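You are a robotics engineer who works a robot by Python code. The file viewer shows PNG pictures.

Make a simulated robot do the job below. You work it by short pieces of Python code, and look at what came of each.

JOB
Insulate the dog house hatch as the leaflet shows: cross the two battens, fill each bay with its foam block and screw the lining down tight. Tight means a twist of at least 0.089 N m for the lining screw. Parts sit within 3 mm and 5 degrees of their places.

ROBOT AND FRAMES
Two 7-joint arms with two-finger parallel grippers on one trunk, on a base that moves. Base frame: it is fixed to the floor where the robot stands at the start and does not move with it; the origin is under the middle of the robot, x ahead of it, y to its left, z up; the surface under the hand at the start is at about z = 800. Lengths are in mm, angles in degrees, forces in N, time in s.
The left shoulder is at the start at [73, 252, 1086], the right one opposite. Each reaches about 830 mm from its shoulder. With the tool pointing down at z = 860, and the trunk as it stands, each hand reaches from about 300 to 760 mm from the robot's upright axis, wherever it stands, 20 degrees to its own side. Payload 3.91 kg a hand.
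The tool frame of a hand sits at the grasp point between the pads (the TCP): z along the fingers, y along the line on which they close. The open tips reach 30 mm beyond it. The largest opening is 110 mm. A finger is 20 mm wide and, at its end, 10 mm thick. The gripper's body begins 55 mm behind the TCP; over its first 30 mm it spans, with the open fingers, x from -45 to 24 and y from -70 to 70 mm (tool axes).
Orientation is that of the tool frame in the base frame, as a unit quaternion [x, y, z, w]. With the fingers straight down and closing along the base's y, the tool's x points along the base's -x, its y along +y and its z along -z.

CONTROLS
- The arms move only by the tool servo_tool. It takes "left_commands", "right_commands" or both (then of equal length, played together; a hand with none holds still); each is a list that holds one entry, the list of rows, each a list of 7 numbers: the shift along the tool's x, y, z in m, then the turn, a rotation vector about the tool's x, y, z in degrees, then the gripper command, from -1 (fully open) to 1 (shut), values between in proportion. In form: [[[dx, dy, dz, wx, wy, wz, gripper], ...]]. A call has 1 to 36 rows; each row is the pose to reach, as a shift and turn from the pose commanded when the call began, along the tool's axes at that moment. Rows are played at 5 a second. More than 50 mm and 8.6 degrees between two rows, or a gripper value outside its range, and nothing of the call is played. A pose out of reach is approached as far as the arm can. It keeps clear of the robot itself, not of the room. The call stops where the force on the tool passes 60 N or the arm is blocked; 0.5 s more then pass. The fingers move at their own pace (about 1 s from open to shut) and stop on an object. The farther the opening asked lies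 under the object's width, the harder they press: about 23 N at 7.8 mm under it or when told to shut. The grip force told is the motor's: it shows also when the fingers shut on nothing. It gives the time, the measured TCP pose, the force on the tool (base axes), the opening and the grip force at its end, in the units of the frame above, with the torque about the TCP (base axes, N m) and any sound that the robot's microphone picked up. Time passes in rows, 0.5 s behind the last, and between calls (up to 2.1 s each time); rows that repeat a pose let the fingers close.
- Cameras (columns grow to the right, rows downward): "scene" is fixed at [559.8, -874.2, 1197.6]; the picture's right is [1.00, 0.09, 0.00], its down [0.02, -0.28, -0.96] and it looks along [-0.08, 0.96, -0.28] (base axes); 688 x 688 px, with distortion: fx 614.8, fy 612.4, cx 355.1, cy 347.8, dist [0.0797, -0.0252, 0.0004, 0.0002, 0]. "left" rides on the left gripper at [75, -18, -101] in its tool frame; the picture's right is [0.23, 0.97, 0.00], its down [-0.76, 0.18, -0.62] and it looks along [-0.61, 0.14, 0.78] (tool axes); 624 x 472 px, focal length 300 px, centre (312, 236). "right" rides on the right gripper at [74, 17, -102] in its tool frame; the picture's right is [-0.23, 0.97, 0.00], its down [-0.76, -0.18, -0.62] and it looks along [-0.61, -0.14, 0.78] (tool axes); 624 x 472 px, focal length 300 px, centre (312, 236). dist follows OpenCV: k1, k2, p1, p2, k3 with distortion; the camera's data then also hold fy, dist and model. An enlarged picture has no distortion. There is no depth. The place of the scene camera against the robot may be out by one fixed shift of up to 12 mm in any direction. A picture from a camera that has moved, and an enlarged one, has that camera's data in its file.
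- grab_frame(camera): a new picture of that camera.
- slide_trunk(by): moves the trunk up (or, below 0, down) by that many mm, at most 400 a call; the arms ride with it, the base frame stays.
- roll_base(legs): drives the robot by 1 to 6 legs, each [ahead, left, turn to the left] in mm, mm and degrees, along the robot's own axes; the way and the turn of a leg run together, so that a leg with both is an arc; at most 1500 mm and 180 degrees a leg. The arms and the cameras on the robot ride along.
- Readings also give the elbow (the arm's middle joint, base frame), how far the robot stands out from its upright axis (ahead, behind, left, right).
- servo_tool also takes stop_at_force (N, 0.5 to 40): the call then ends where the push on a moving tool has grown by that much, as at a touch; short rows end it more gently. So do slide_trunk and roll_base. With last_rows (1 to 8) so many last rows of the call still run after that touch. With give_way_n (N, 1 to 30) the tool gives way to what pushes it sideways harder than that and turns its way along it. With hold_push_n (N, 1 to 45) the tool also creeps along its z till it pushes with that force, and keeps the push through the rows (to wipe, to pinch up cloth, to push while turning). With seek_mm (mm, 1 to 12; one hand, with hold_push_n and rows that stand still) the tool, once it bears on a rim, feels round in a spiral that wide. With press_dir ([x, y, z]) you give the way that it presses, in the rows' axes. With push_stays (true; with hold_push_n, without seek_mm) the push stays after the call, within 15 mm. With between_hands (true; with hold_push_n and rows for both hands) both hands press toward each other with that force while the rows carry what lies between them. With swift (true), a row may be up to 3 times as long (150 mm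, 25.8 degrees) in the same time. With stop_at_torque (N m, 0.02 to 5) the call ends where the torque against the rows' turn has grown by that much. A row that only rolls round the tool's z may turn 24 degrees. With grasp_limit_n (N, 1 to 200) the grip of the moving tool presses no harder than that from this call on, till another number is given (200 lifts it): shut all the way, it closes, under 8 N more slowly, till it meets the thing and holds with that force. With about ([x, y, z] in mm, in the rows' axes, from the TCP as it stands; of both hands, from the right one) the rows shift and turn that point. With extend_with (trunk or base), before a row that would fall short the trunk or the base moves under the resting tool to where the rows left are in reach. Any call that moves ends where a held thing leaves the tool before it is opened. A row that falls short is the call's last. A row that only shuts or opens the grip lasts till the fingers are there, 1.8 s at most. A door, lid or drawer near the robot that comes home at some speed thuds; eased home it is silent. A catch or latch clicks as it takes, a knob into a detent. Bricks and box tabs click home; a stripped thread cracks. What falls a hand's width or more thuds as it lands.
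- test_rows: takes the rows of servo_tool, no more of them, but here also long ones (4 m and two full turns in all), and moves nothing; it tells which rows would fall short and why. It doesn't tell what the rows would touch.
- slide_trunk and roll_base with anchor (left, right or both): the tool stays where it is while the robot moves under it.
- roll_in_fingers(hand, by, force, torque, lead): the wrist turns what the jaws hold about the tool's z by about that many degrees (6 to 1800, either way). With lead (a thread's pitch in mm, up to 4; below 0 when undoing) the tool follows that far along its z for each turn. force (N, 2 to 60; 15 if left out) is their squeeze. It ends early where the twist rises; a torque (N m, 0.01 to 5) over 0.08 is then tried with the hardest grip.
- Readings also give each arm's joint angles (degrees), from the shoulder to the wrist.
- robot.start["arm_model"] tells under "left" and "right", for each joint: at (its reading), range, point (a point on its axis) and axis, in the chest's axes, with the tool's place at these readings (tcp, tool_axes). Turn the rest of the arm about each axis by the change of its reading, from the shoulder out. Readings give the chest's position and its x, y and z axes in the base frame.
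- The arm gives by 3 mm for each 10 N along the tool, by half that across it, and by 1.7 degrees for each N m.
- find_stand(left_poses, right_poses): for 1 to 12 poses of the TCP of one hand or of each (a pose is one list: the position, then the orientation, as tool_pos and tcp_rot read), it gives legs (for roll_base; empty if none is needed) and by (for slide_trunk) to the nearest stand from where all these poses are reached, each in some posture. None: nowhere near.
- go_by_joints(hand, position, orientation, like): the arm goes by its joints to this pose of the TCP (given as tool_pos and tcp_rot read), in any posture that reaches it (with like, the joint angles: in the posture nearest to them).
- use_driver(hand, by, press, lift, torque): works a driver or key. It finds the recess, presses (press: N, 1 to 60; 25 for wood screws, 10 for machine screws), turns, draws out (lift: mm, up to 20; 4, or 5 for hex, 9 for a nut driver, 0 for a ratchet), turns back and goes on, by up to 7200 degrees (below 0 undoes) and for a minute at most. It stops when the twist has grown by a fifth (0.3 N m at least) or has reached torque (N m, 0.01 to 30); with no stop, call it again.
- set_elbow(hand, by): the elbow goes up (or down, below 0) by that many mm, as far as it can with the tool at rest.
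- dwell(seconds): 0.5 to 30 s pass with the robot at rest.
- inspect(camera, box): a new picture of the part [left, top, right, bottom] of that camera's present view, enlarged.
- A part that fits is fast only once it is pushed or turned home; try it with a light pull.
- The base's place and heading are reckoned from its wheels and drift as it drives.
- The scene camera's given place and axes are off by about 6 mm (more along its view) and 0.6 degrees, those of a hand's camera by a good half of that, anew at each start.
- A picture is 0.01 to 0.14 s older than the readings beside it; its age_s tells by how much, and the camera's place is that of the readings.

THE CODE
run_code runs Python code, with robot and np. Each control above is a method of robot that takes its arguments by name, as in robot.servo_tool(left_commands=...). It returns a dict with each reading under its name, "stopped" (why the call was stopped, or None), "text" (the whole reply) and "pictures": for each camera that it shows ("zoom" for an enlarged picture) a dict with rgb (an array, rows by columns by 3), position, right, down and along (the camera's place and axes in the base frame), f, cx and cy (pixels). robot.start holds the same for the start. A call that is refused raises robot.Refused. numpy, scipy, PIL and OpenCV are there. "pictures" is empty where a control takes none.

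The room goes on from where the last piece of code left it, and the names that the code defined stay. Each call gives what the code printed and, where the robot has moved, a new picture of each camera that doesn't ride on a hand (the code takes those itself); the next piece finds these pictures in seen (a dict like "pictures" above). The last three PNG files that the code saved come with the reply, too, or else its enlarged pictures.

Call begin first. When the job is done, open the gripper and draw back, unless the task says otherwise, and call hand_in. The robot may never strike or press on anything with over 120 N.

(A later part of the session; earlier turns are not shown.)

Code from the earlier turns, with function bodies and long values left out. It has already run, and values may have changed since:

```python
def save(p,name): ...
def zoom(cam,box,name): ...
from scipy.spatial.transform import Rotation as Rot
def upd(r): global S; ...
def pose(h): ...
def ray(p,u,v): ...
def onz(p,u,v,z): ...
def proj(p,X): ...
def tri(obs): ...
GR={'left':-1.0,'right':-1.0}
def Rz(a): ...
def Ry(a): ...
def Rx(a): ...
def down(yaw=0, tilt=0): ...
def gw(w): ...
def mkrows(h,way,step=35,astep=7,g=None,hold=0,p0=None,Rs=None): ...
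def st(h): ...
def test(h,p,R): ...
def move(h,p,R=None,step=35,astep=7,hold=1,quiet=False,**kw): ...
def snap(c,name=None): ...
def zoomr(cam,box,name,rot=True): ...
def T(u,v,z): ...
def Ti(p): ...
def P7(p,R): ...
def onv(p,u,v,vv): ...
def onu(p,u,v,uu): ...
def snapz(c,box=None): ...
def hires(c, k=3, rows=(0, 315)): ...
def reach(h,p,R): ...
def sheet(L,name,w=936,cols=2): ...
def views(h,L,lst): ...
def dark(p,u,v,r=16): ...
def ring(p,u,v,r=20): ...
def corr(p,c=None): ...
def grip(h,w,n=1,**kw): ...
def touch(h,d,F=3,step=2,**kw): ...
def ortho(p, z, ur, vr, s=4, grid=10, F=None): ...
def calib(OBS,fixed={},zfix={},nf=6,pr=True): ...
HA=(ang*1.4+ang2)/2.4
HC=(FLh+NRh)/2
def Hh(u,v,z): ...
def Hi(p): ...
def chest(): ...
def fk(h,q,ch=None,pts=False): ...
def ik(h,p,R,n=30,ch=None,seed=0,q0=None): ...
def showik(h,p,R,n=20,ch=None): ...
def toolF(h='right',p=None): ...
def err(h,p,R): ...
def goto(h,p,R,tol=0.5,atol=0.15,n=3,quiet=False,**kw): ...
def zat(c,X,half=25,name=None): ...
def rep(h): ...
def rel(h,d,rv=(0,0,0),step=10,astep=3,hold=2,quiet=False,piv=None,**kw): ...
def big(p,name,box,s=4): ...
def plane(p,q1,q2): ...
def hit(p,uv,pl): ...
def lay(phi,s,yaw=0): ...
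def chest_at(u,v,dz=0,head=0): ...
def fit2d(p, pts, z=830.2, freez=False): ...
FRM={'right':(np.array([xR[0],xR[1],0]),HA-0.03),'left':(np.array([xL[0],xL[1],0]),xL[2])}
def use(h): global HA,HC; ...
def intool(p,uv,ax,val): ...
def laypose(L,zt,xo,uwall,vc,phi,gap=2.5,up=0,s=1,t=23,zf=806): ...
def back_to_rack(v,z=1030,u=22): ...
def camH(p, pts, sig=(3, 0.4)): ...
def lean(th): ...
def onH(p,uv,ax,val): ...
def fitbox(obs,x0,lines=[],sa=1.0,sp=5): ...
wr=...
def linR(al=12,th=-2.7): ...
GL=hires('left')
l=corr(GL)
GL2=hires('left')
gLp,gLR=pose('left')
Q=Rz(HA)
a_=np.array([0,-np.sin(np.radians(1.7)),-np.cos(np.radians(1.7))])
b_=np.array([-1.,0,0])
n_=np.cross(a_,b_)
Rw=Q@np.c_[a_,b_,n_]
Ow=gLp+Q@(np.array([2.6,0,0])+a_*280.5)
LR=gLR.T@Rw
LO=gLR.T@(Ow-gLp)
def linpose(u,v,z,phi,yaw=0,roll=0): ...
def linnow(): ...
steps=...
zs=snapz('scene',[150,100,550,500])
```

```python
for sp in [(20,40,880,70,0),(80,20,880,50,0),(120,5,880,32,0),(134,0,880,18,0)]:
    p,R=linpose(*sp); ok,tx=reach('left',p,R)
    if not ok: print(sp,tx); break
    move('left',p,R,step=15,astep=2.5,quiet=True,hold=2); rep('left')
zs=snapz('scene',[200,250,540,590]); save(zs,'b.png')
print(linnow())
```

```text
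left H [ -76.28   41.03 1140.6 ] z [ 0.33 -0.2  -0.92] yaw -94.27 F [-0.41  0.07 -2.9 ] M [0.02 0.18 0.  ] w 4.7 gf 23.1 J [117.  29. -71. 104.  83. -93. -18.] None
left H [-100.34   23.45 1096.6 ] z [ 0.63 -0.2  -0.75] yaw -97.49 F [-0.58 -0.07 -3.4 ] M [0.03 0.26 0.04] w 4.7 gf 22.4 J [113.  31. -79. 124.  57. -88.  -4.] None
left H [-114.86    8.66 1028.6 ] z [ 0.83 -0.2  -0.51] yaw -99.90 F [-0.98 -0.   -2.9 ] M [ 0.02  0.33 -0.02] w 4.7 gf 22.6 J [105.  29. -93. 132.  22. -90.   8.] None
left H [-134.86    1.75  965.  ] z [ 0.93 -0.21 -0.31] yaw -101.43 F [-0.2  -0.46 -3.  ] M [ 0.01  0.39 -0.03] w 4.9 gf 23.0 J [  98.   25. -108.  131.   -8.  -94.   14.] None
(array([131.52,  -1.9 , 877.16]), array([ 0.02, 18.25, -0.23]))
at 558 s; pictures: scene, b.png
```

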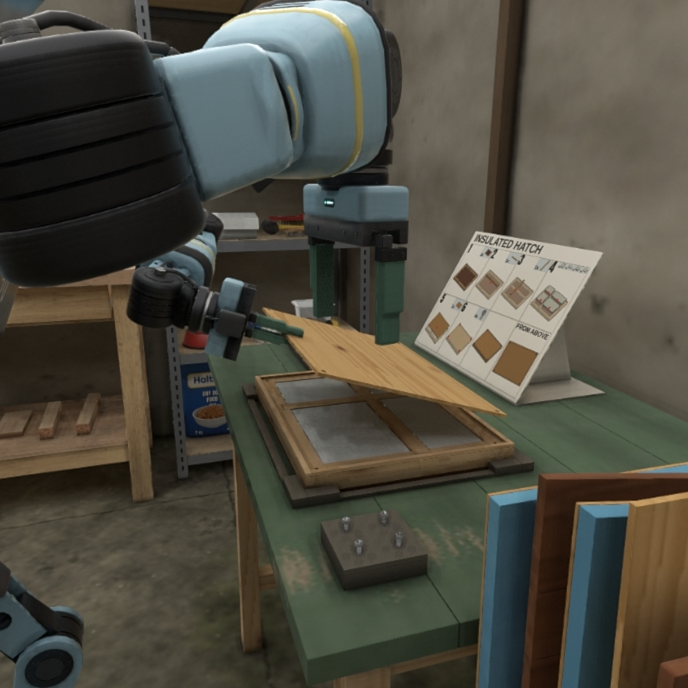

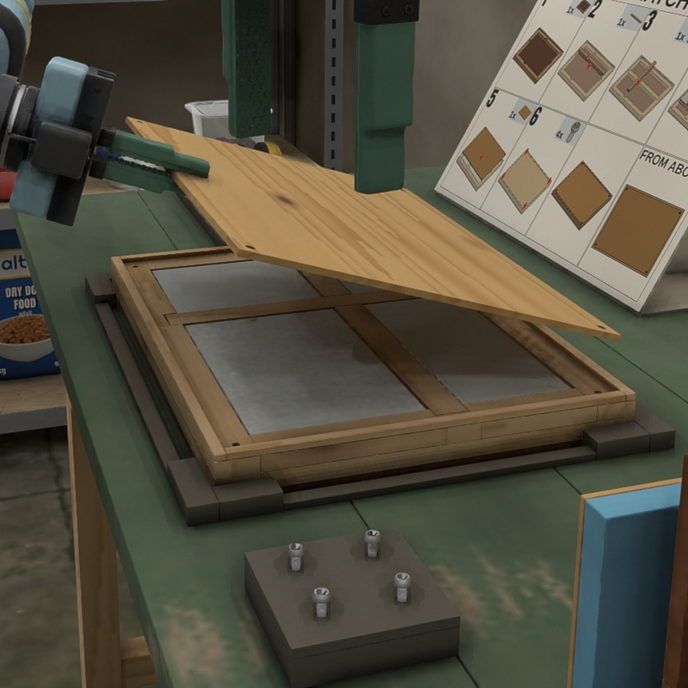

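```python
p,R=linpose(136,0,853,10); ok,tx=reach('left',p,R); print(tx)
goto('left',p,R,step=6,astep=1.2,n=1,stop_at_force=4); print(linnow())
use('right')
po,Ro=Hh(-70,-200,1070),down(HA+20,3)
ok,tx=reach('right',po,Ro); print(tx)
if ok: move('right',po,Ro,quiet=True,hold=2); rep('right')
G=hires('right'); save(G,'a.png')
use('left'); GL=hires('left'); save(GL,'b.png')
```

```text
every row is in reach
left H [-140.82    1.87  900.1 ] err [0.58 0.73 1.61] [ 0.11 -0.07 -0.36] F [-0.69 -0.57 -2.9 ] M [0.07 0.4  0.02] w 4.9 J [  90.   22. -118.  121.  -26.  -96.   20.] None
(array([135.38,   0.93, 851.08]), array([-0.11, 10.07,  0.34]))
every row is in reach
right H [ -71.52 -202.36 1073.  ] z [-0.05 -0.02 -1.  ] yaw 20.02 F [-0.46 -0.57  1.  ] M [ 0.05 -0.02  0.01] w 109.9 gf 0.1 J [ 118.   34.  -83.   93.  -83.  102. -138.] None
at 564 s; pictures: scene, a.png, b.png
```

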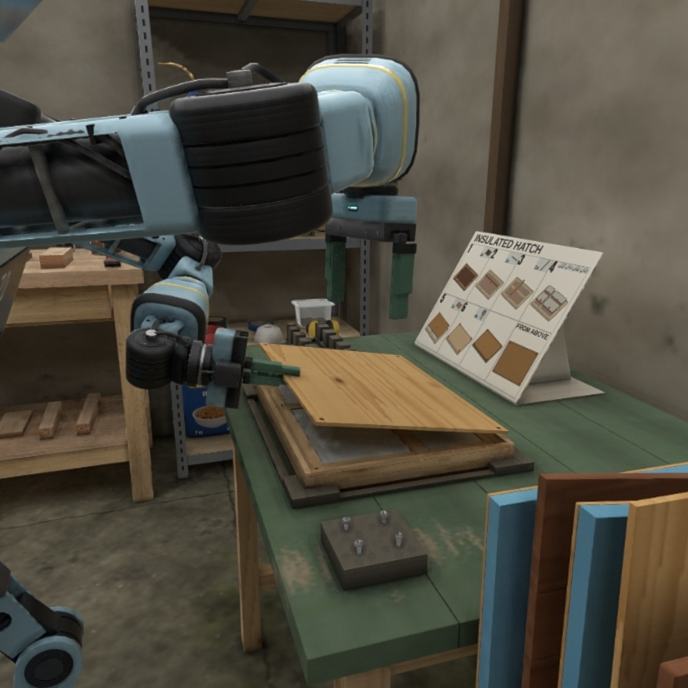

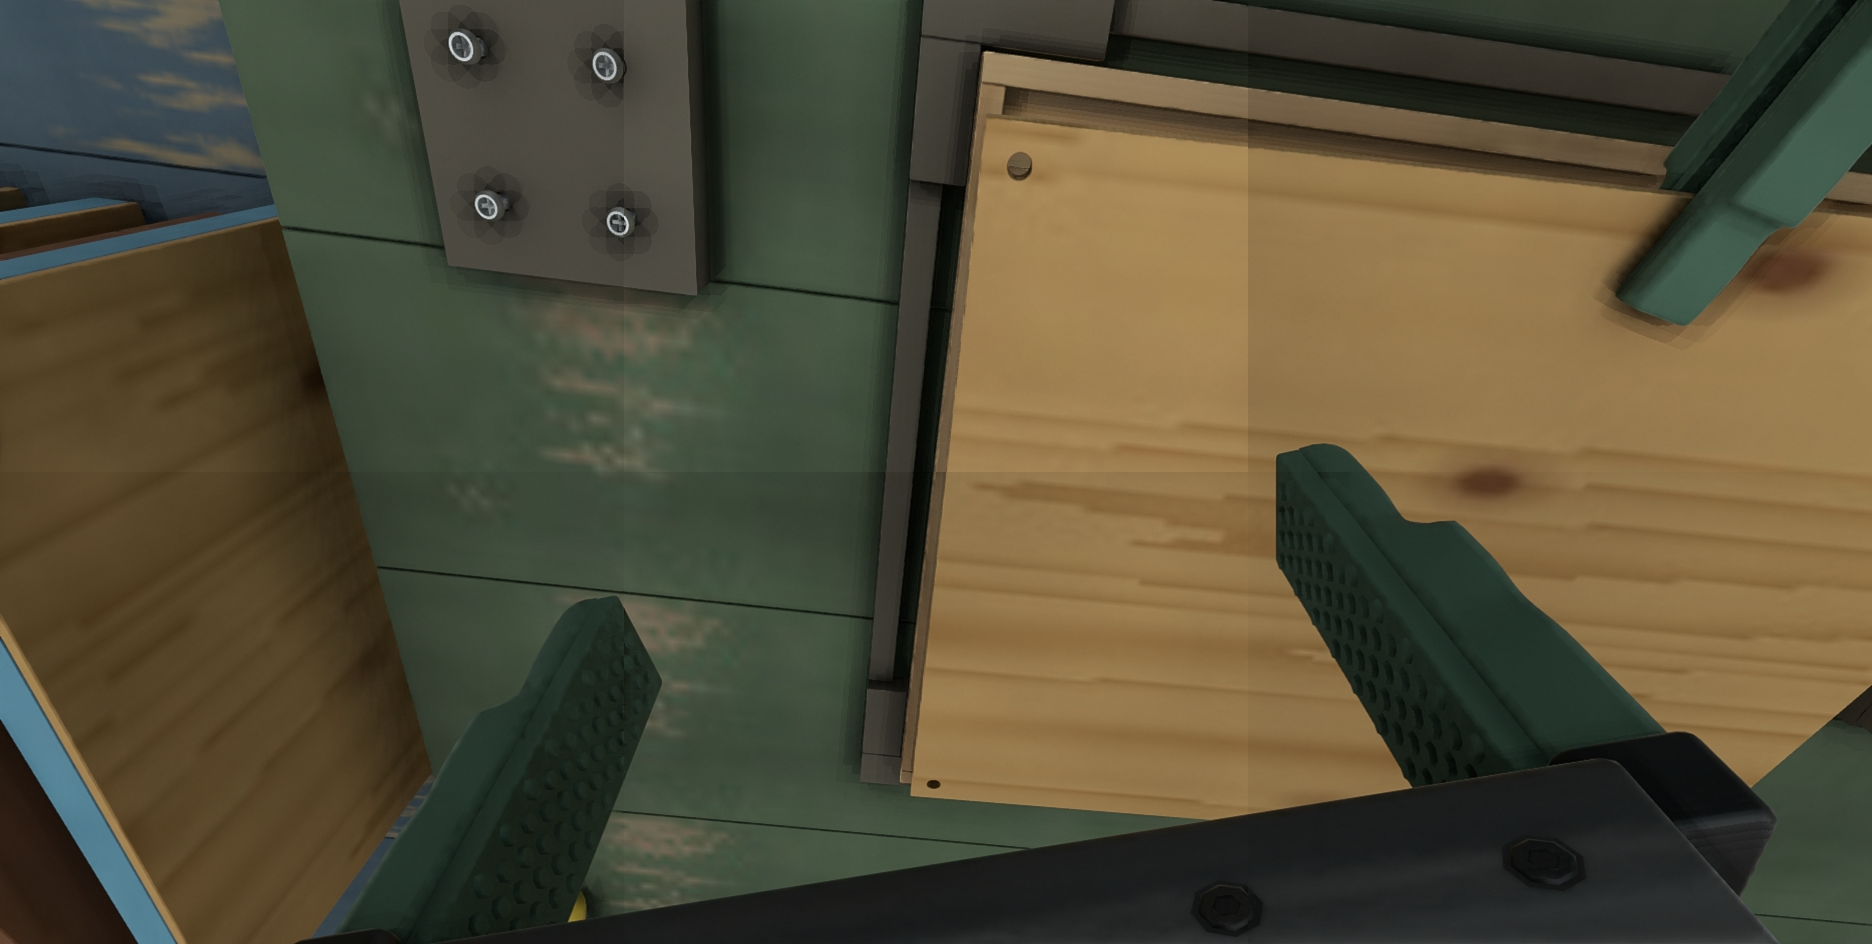

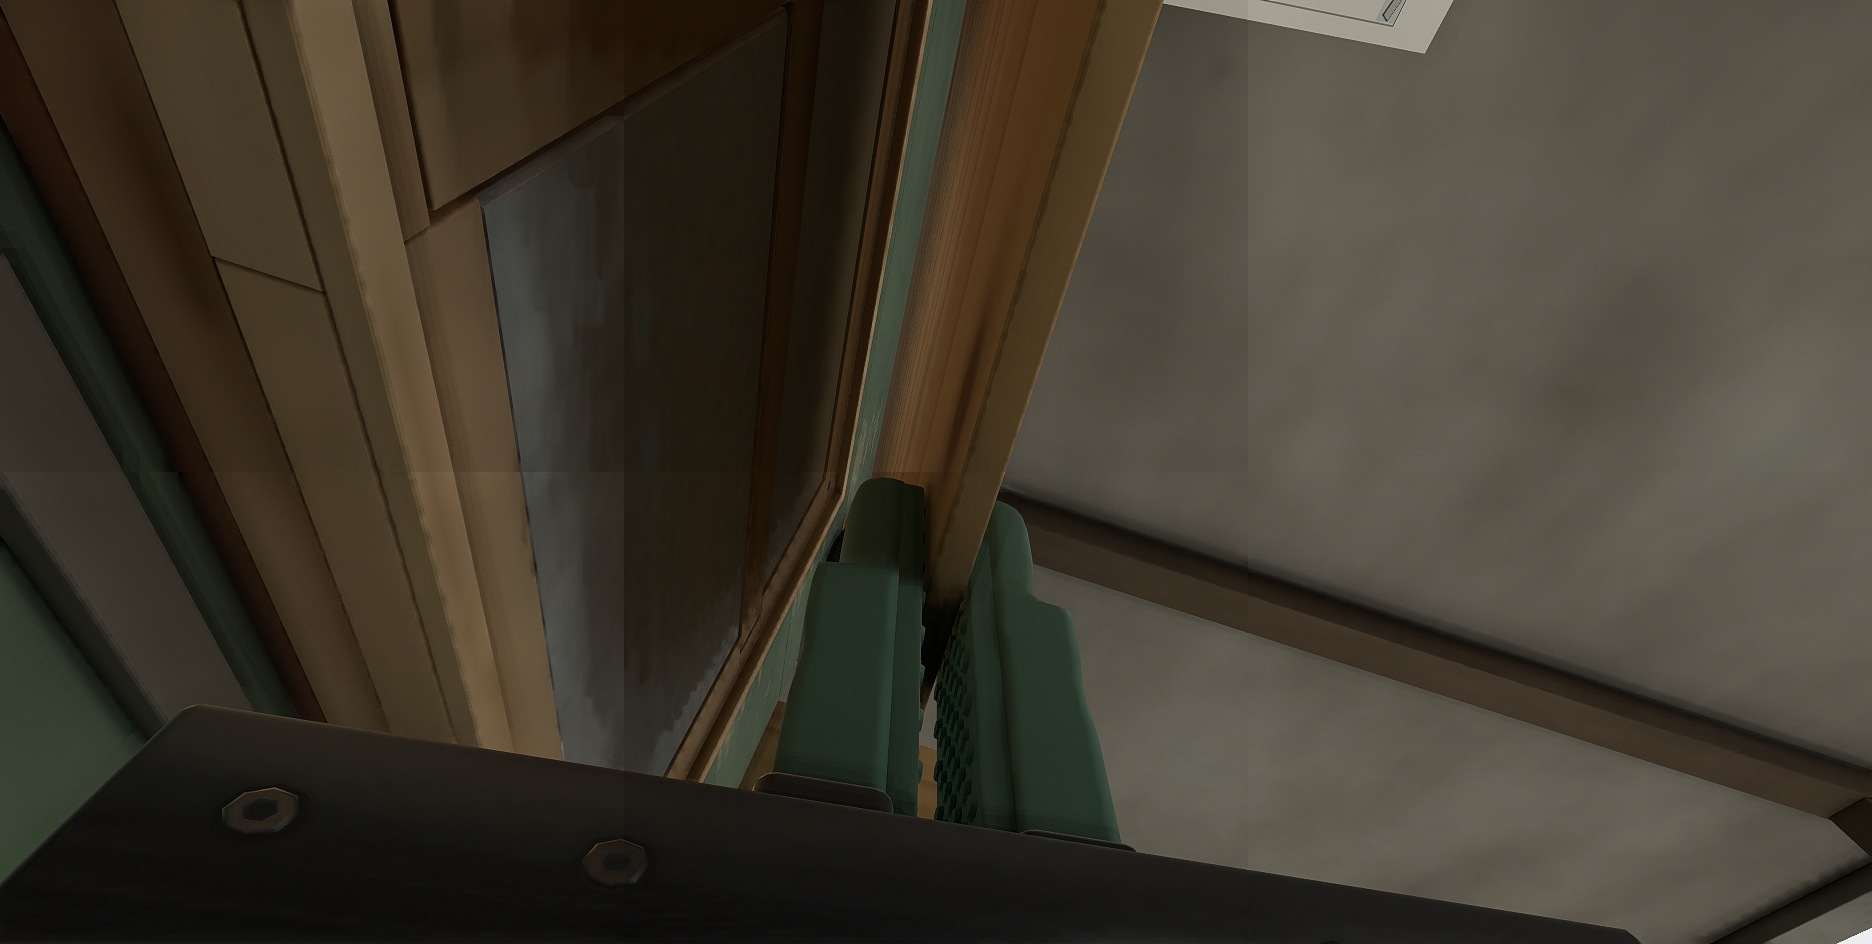

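```python
for z in (835,836.5): print(z,[onz(wr,*uv,z)[:2] for uv in [(1086,6),(1109,48),(895,830),(914,818)]])
wr2=camH(G,[((-150,-200,835.5),(983,52)),((-142,-192,835.5),(1005,87)),((150,-200,835.5),(900,782))],sig=(2,0.2))
use('left')
print('near rim edge',[onz(wr2,*uv,835.5)[:2] for uv in [(1300,93),(1660,146),(1300,127),(1660,176)]])
LH=(131.6,181.2)
x0=np.array([135,0,853.5,0,10,0.])
Pl=fitbox([(wr2,(-141.3-LH[0],-LH[1],0),(1019.5,165.5)),(wr2,(-141.3+LH[0],-LH[1],0),(933.5,784.3)),(wr2,(-282.6,-191.3,0),(986,117)),(wr2,(0,-191.3,0),(911,796))],x0,
  [(wr2,(-282.6,-191,0),(-282.6,191,0),(1872,215)),(wr2,(0,-191,0),(0,191,0),(1200,819)),(wr2,(0,191.3,0),(-282,191.3,0),(1800,744))],sp=3)
for m in [(0,-191.3,0),(0,191.3,0),(-282.6,-191.3,0),(-282.6,191.3,0)]: print(m,Pl(m))
big(G,'a.png',[860,700,1060,830],5); big(G,'b.png',[940,30,1140,200],5)
```

```text
835 [array([-149.67, -200.73]), array([-142.06, -191.83]), array([ 151.26, -200.16]), array([ 142.46, -193.07])]
836.5 [array([-149.52, -200.87]), array([-141.95, -192.01]), array([ 149.96, -200.3 ]), array([ 141.2 , -193.24])]
right corr [-2.07 -0.74  0.25 -0.04  0.11 -0.21] res [ 0.71  0.21 -0.05 -0.5  -1.21  0.  ]
near rim edge [array([-150.91,  -98.4 ]), array([-150.28,   22.26]), array([-142.1 ,  -95.27]), array([-142.34,   27.05])]
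pose [138.18  -2.31 852.6   -0.52  10.79   1.12] res [-0.4  -1.44  0.42  0.83  0.08  0.59  0.4   0.12 -0.52  0.74 -0.16]
(0, -191.3, 0) [ 142.25 -193.56  854.31]
(0, 191.3, 0) [134.11 188.94 850.89]
(-282.6, -191.3, 0) [-135.3  -198.98  907.24]
(-282.6, 191.3, 0) [-143.43  183.52  903.82]
at 564 s; pictures: a.png, b.png
```

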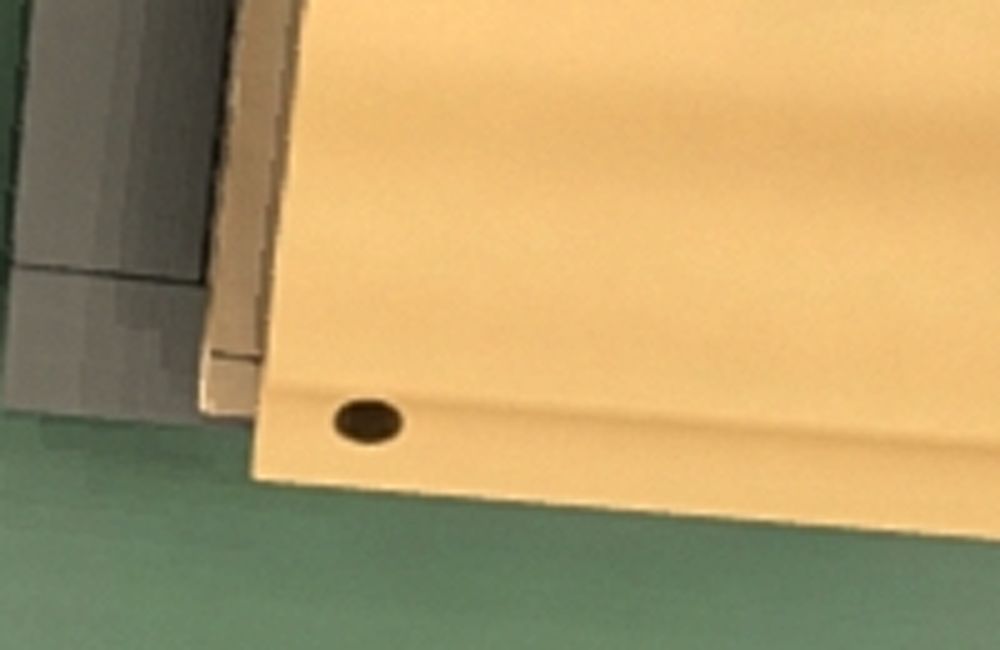

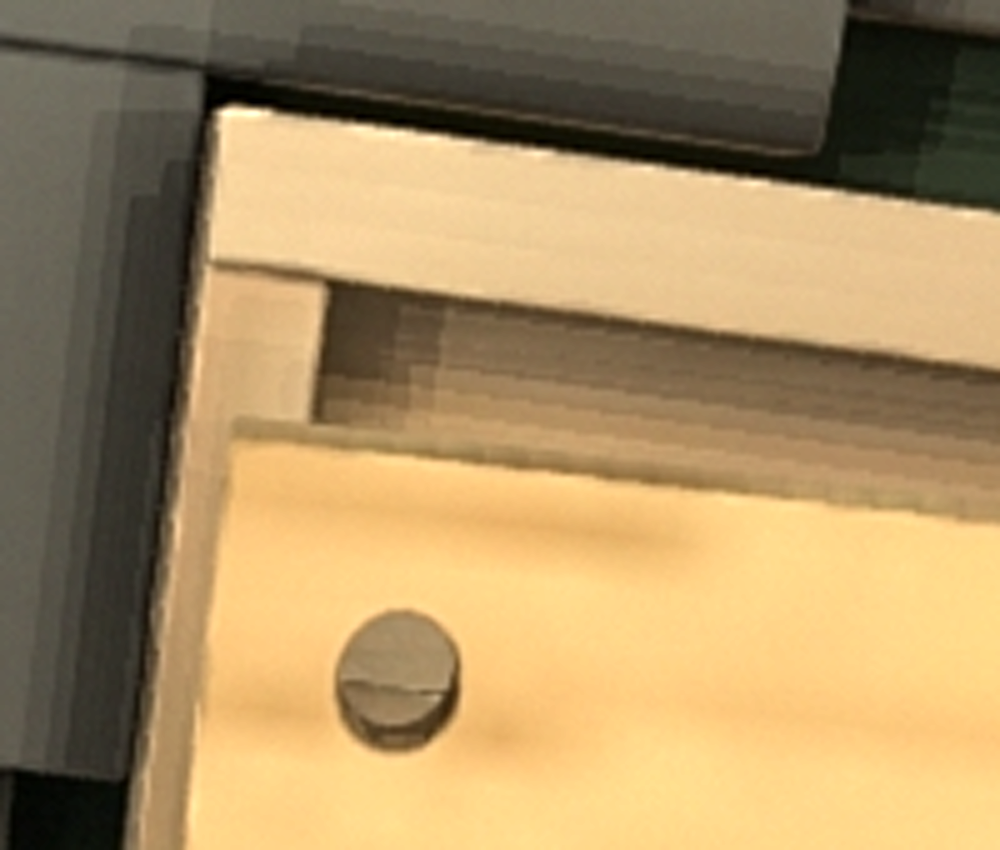

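```python
rel('left',[-2,2.3,-9],[0.5,0,-1.12],piv=Hh(138,-2,850),astep=0.3,step=2,stop_at_force=3); print(linnow())
use('right')
po,Ro=Hh(60,-195,1000),down(HA+25,0)
ok,tx=reach('right',po,Ro); print(tx)
G=hires('right'); save(G,'a.png'); use('left')
big(G,'b.png',[860,700,1060,830],5)
```

```text
left H [-142.66    8.59  893.2 ] z [ 0.96 -0.21 -0.18] yaw -102.19 F [-0.04 -0.09 -3.1 ] M [0.02 0.42 0.01] w 4.9 gf 22.9 J [  90.   23. -119.  122.  -28.  -94.   20.] None
(array([133.19,   3.52, 842.53]), array([ 0.64, 10.4 , -0.51]))
every row is in reach
at 566 s; pictures: scene, a.png, b.png
```

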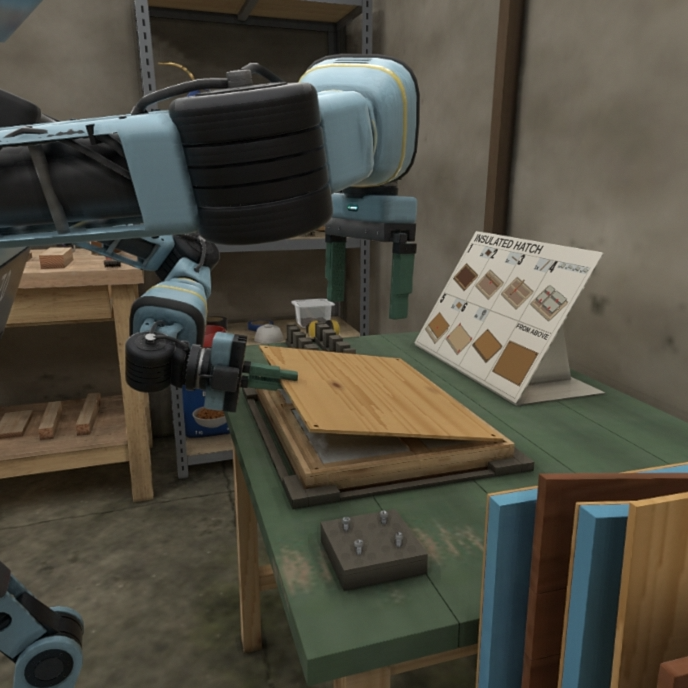

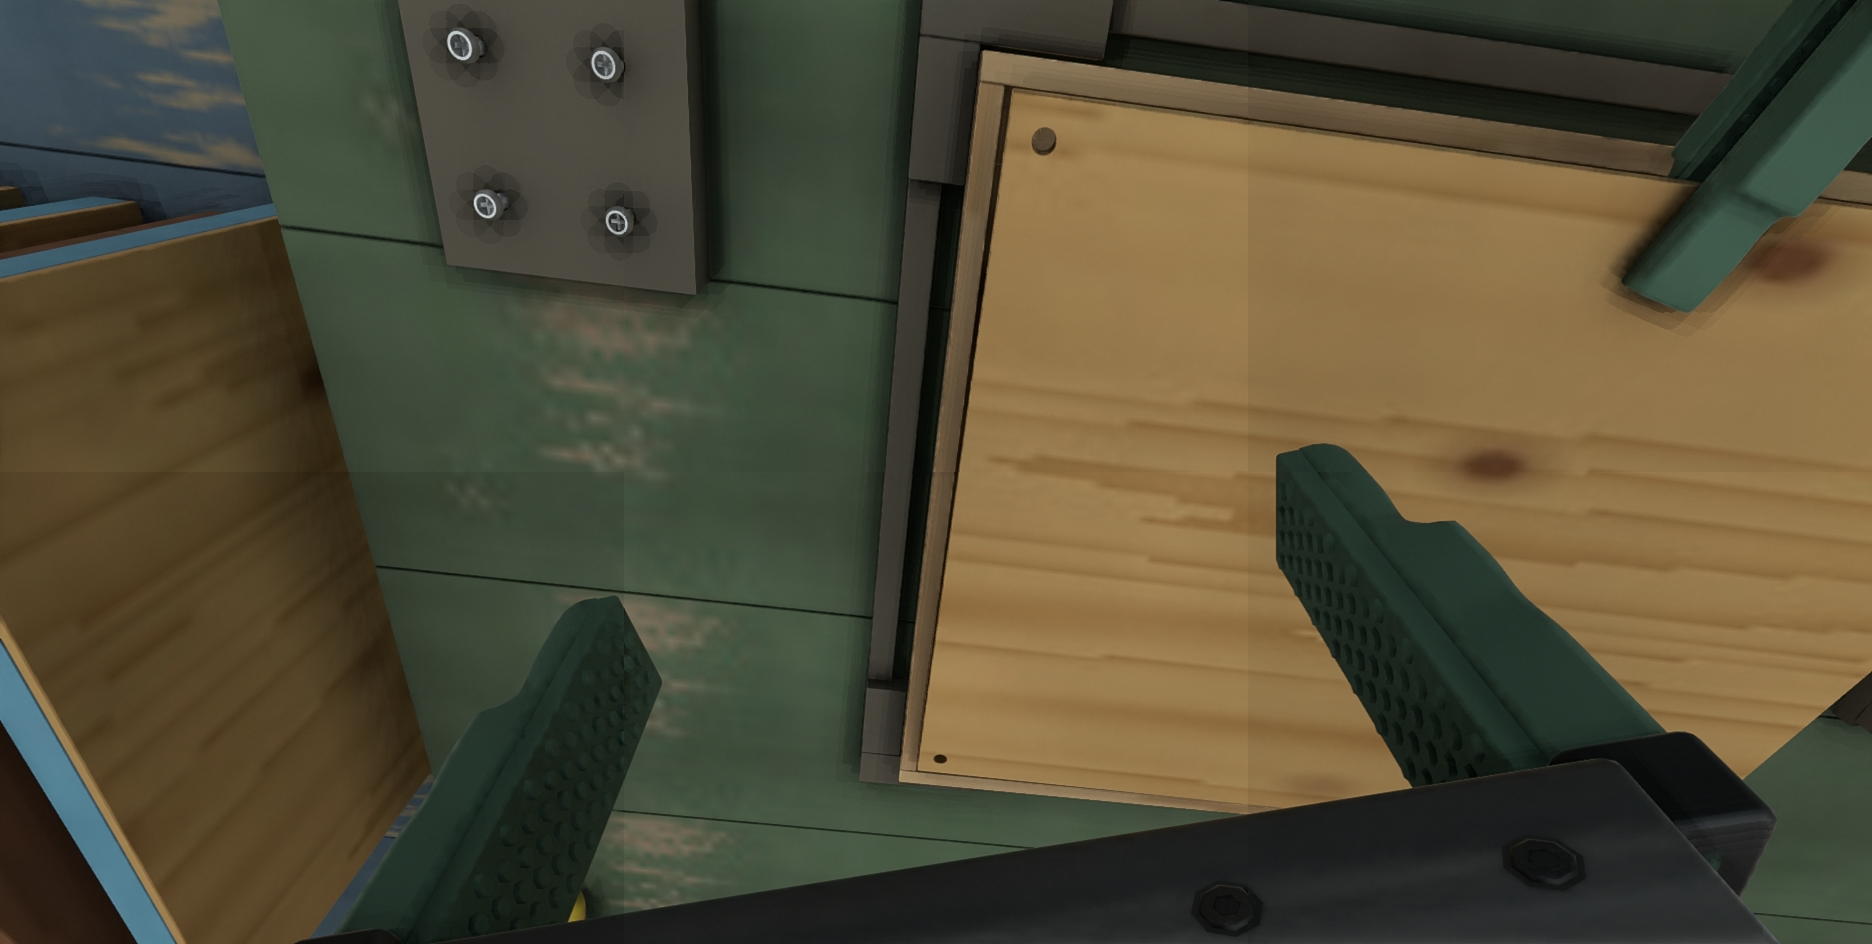

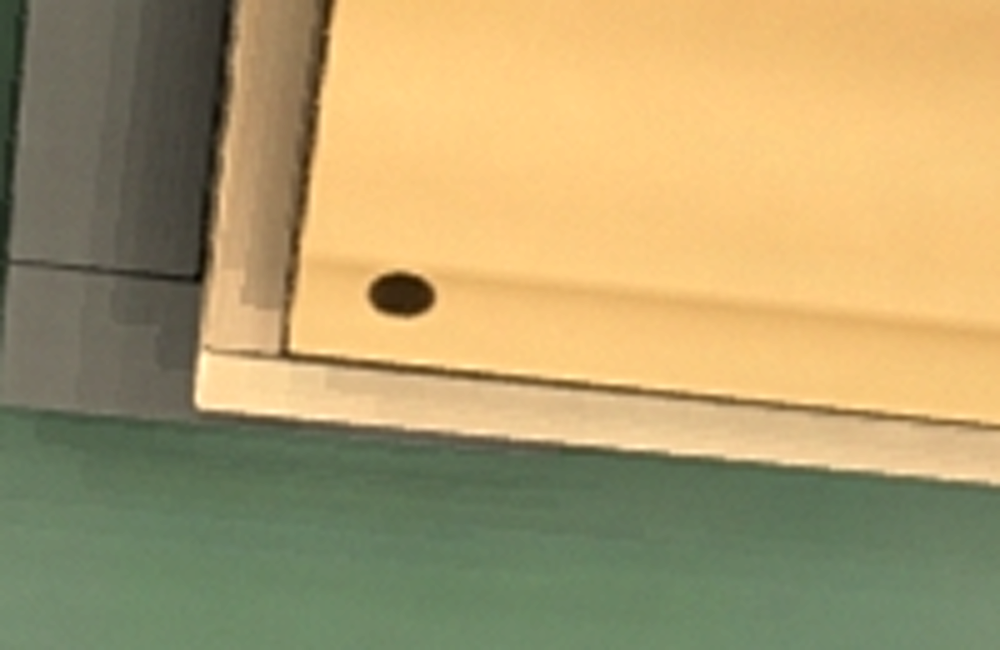

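```python
rel('left',[0,0,-11],step=0.7,stop_at_force=2.5,hold=3); print(linnow())
G=hires('right'); big(G,'b.png',[860,700,1060,830],5)
zs=snapz('scene',[440,390,540,490]); save(zs,'a.png')
zs=snapz('scene',[350,320,450,420]); save(zs,'c.png')
```

```text
left H [-143.18    9.15  883.1 ] z [ 0.96 -0.21 -0.17] yaw -102.25 F [-0.39 -0.38 -1.2 ] M [-0.2   0.08  0.06] w 4.7 gf 23.3 J [  89.   23. -119.  120.  -29.  -94.   21.] None
(array([133.26,   3.62, 835.79]), array([ 0.35,  9.71, -0.61]))
at 570 s; pictures: scene, b.png, a.png, c.png
```

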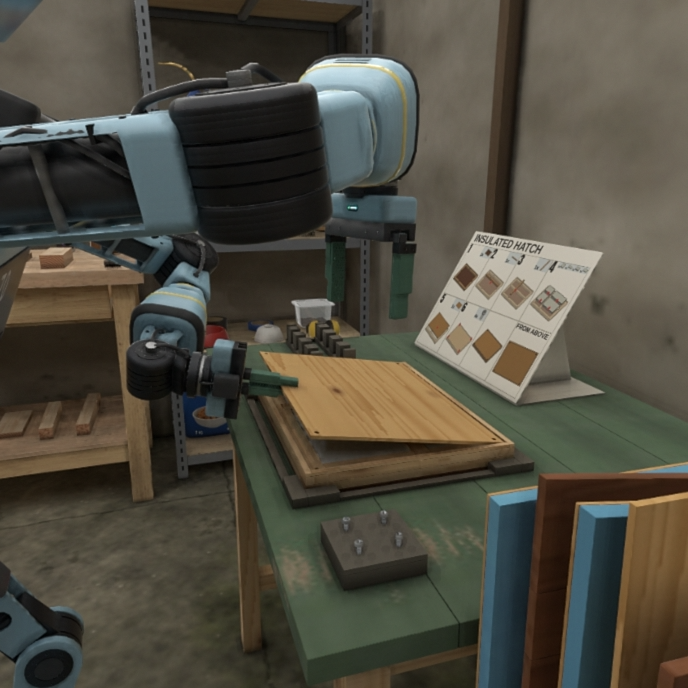

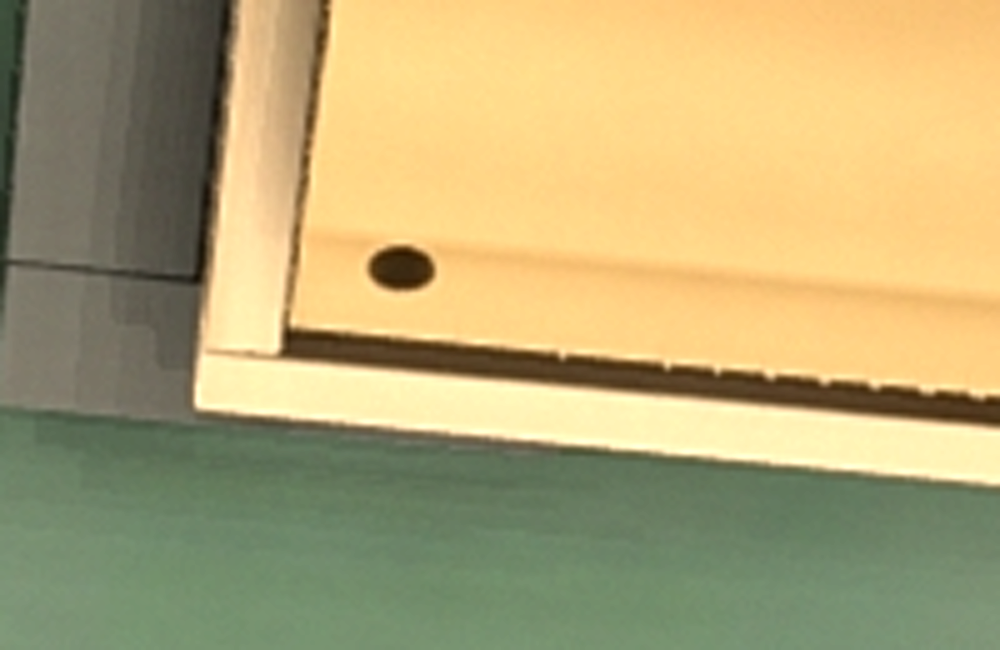

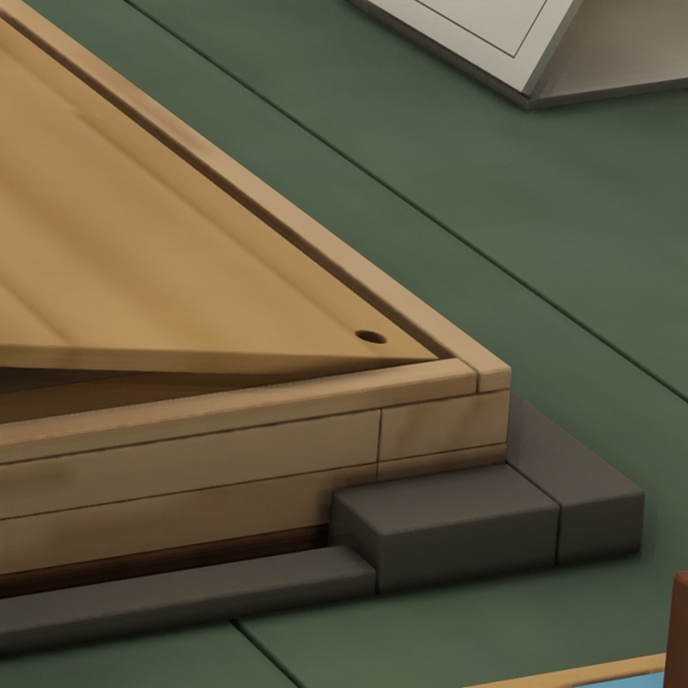

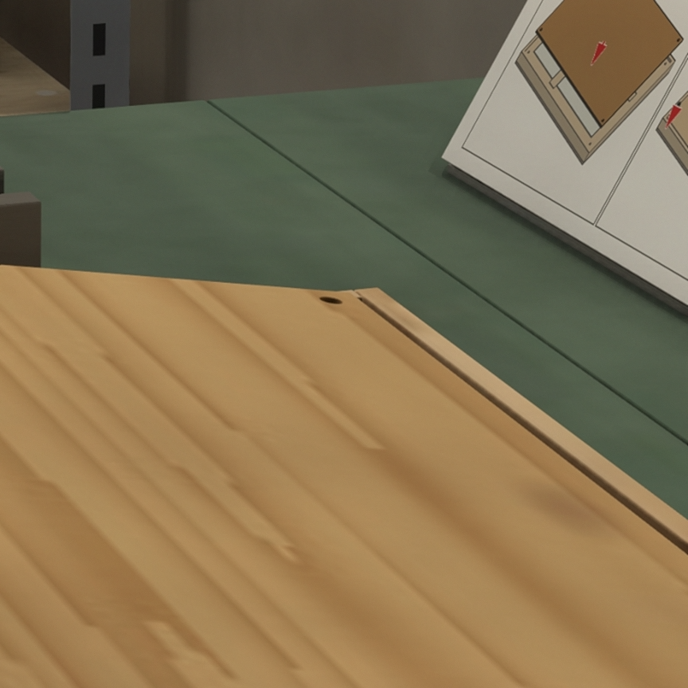

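```python
rel('left',[0,0,0],[-0.45,0,0],piv=Hh(136,-191,831),astep=0.1,hold=3); print(linnow())
zs=snapz('scene',[350,320,450,420]); save(zs,'c.png')
rel('left',[0,0,0],[0,-3.7,0],piv=Hh(136,0,831),astep=0.2,hold=3,stop_at_force=4); print(linnow())
G=hires('right'); save(G,'a.png')
zs=snapz('scene',[150,300,530,680]); save(zs,'b.png')
```

```text
left H [-141.62    9.22  880.3 ] z [ 0.96 -0.21 -0.16] yaw -102.23 F [ 0.22  0.01 -0.8 ] M [-0.23  0.   -0.06] w 4.7 gf 23.1 J [  88.   23. -120.  120.  -30.  -93.   22.] None
(array([134.83,   3.55, 833.03]), array([-0.01,  9.7 , -0.64]))
left H [-145.51    8.32  863.5 ] z [ 0.97 -0.21 -0.1 ] yaw -102.29 F [-0.64 -0.7  -1.1 ] M [-0.19 -0.05 -0.01] w 4.7 gf 23.1 J [  86.   21. -122.  115.  -35.  -95.   24.] None
(array([133.34,   2.75, 833.5 ]), array([ 0.01,  6.14, -0.61]))
at 576 s; pictures: scene, c.png, a.png, b.png
```

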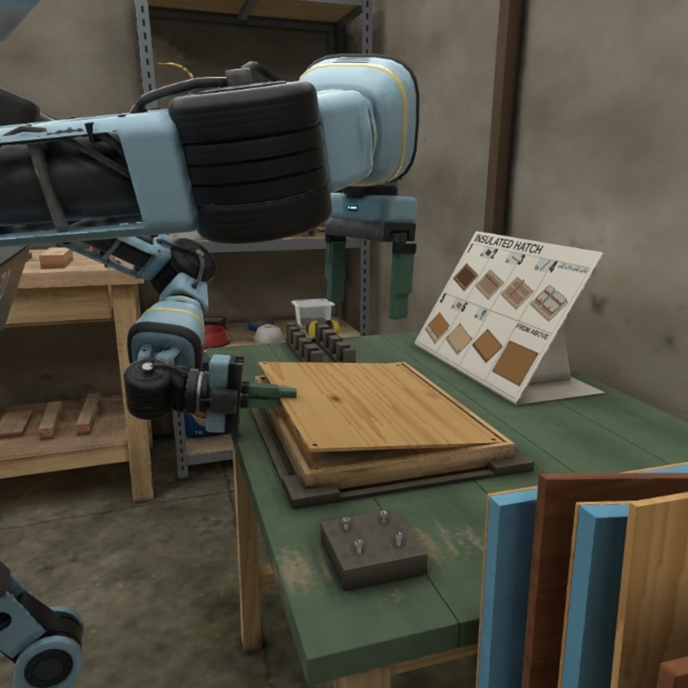

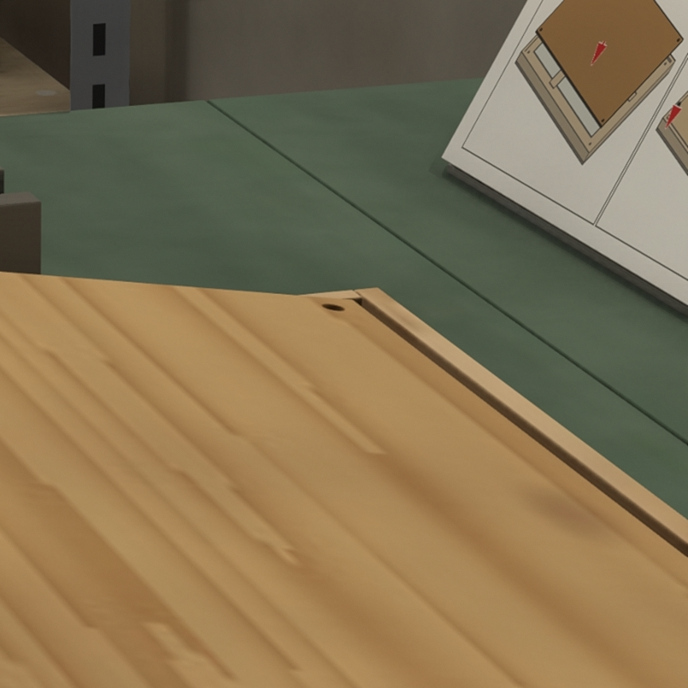

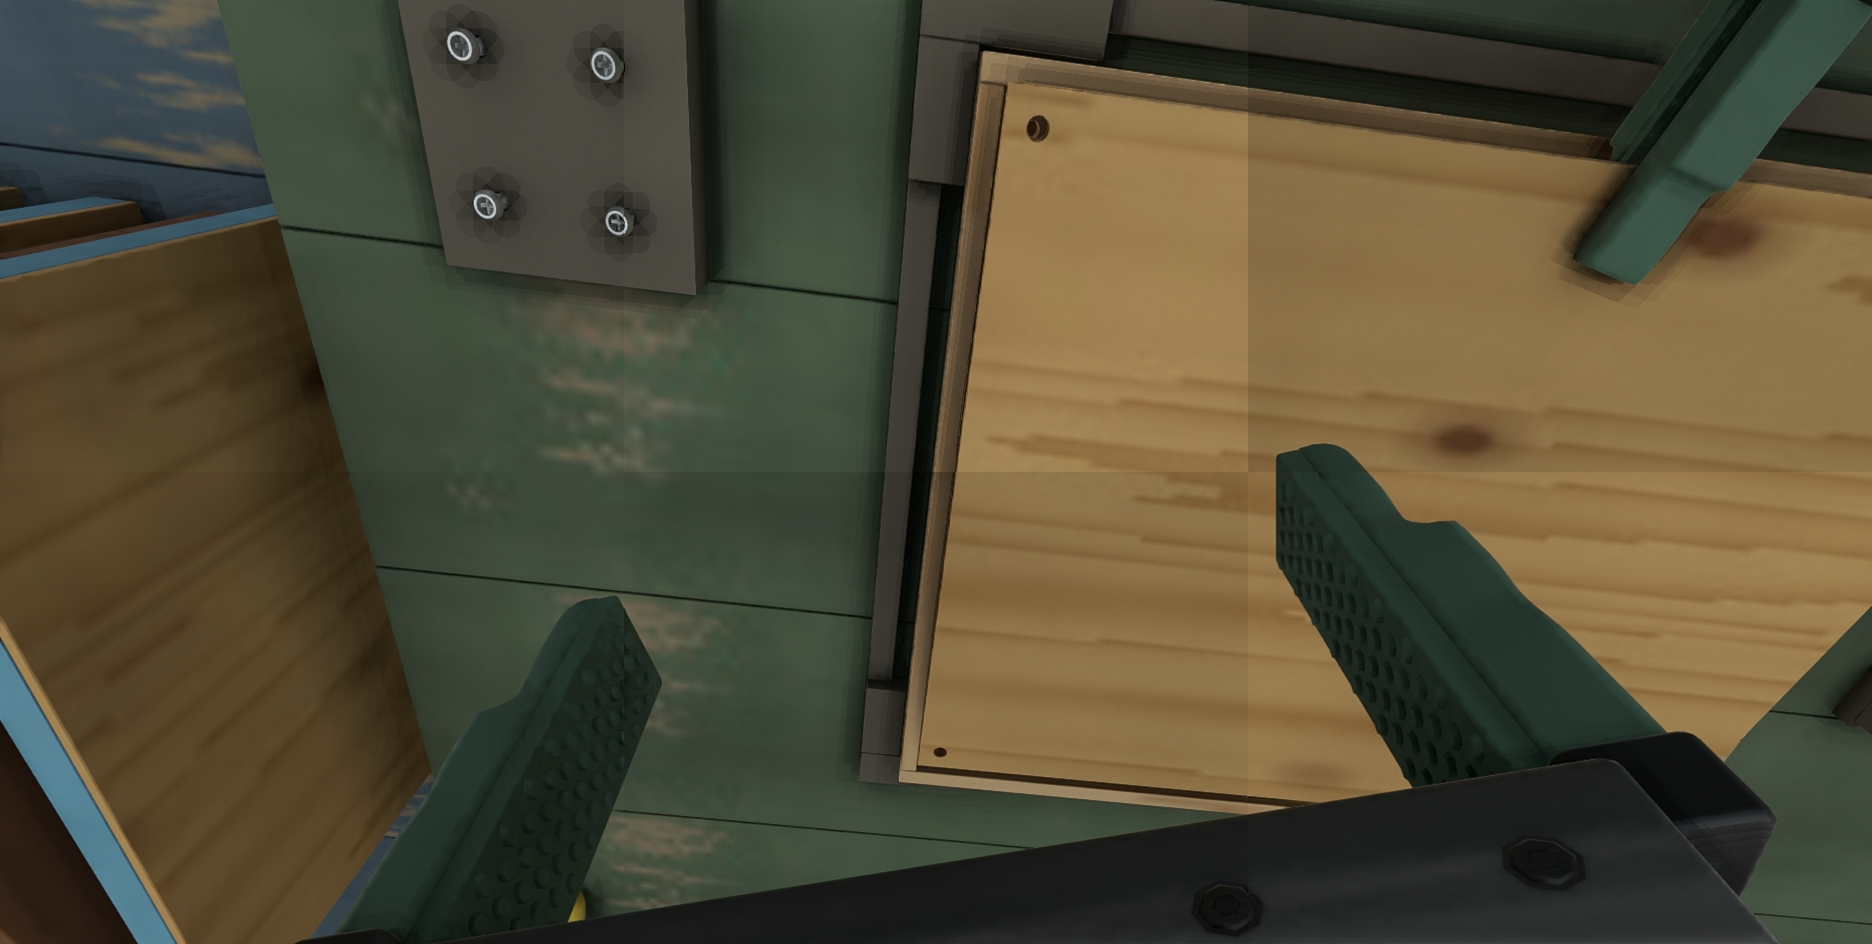

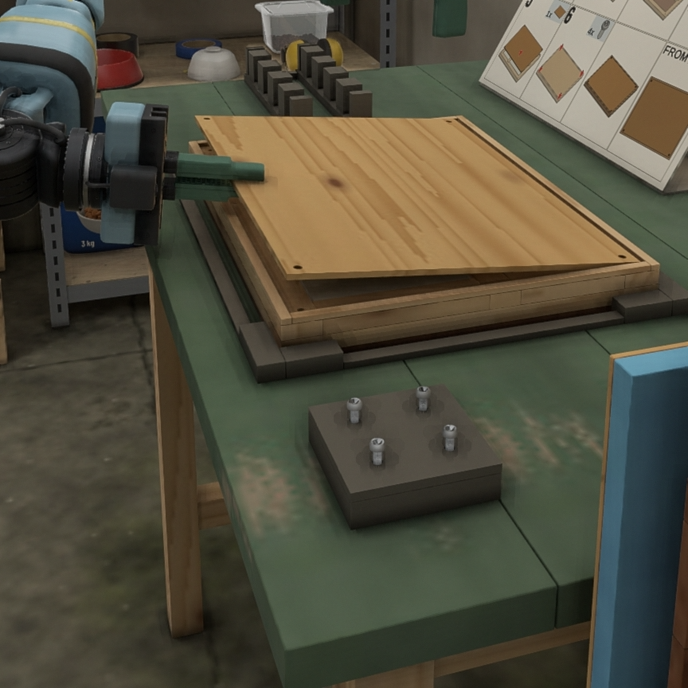

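```python
import inspect as _ins
print(FRM, HC, HA)
rep('left'); rep('right')
p=robot.grab_frame(camera='scene')['pictures']['scene']
save(p,'s.png')
pl=robot.grab_frame(camera='left')['pictures']['left']
save(pl,'l.png')
pr=robot.grab_frame(camera='right')['pictures']['right']
save(pr,'r.png')
```

```text
{'right': (array([512.63,  60.47,   0.  ]), np.float64(22.794942372691178)), 'left': (array([511.16,  63.61,   0.  ]), np.float64(23.84154663009816))} [511.16  63.61   0.  ] 23.84154663009816
left H [-145.51    8.32  863.5 ] z [ 0.97 -0.21 -0.1 ] yaw -102.29 F [-0.64 -0.7  -1.1 ] M [-0.19 -0.05 -0.01] w 4.7 gf 23.1 J [  86.   21. -122.  115.  -35.  -95.   24.] None
right H [ -75.19 -204.14 1073.2 ] z [-0.05 -0.02 -1.  ] yaw 18.97 F [-0.18  0.08  0.1 ] M [-0.03 -0.01  0.01] w 109.9 gf 0.1 J [ 118.   34.  -83.   93.  -83.  102. -138.] None
at 576 s; pictures: s.png, l.png, r.png
```

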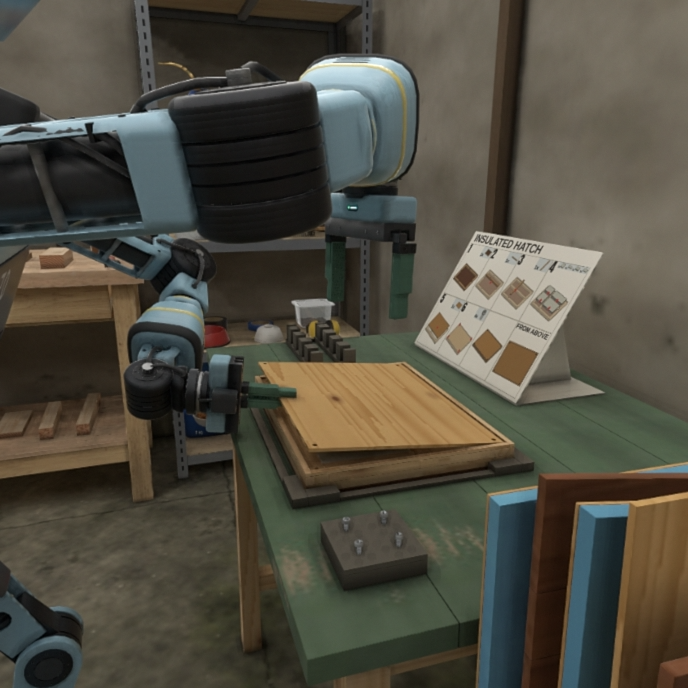

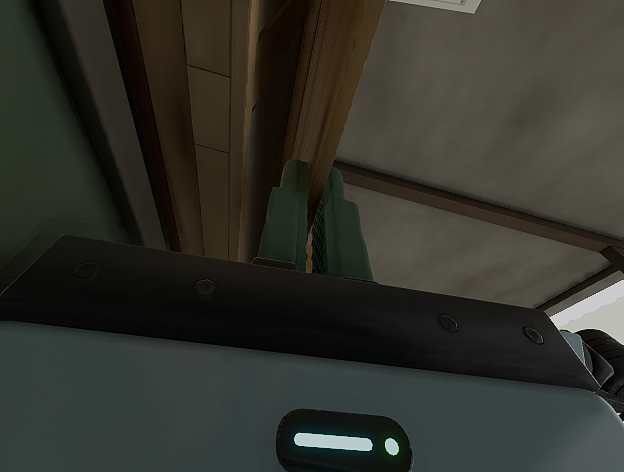

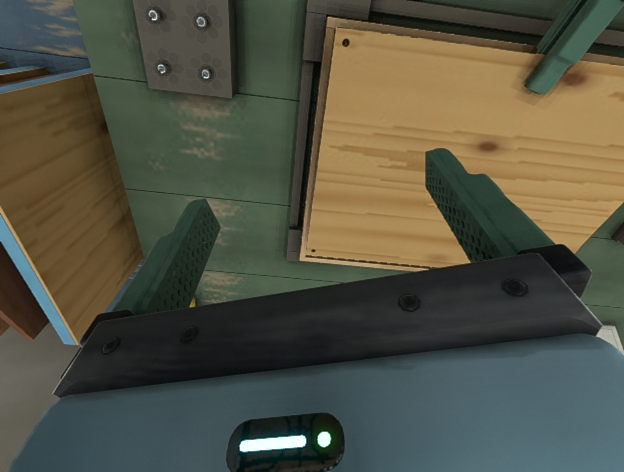

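```python
print(linnow())
z1=snapz('scene',[440,390,540,490]); save(z1,'z1.png')
z2=snapz('scene',[350,320,450,420]); save(z2,'z2.png')
z3=snapz('scene',[220,350,360,490]); save(z3,'z3.png')
print(GR)
```

```text
(array([133.34,   2.75, 833.5 ]), array([ 0.01,  6.14, -0.61]))
{'left': 1.0, 'right': -1}
at 576 s; pictures: z1.png, z2.png, z3.png
```

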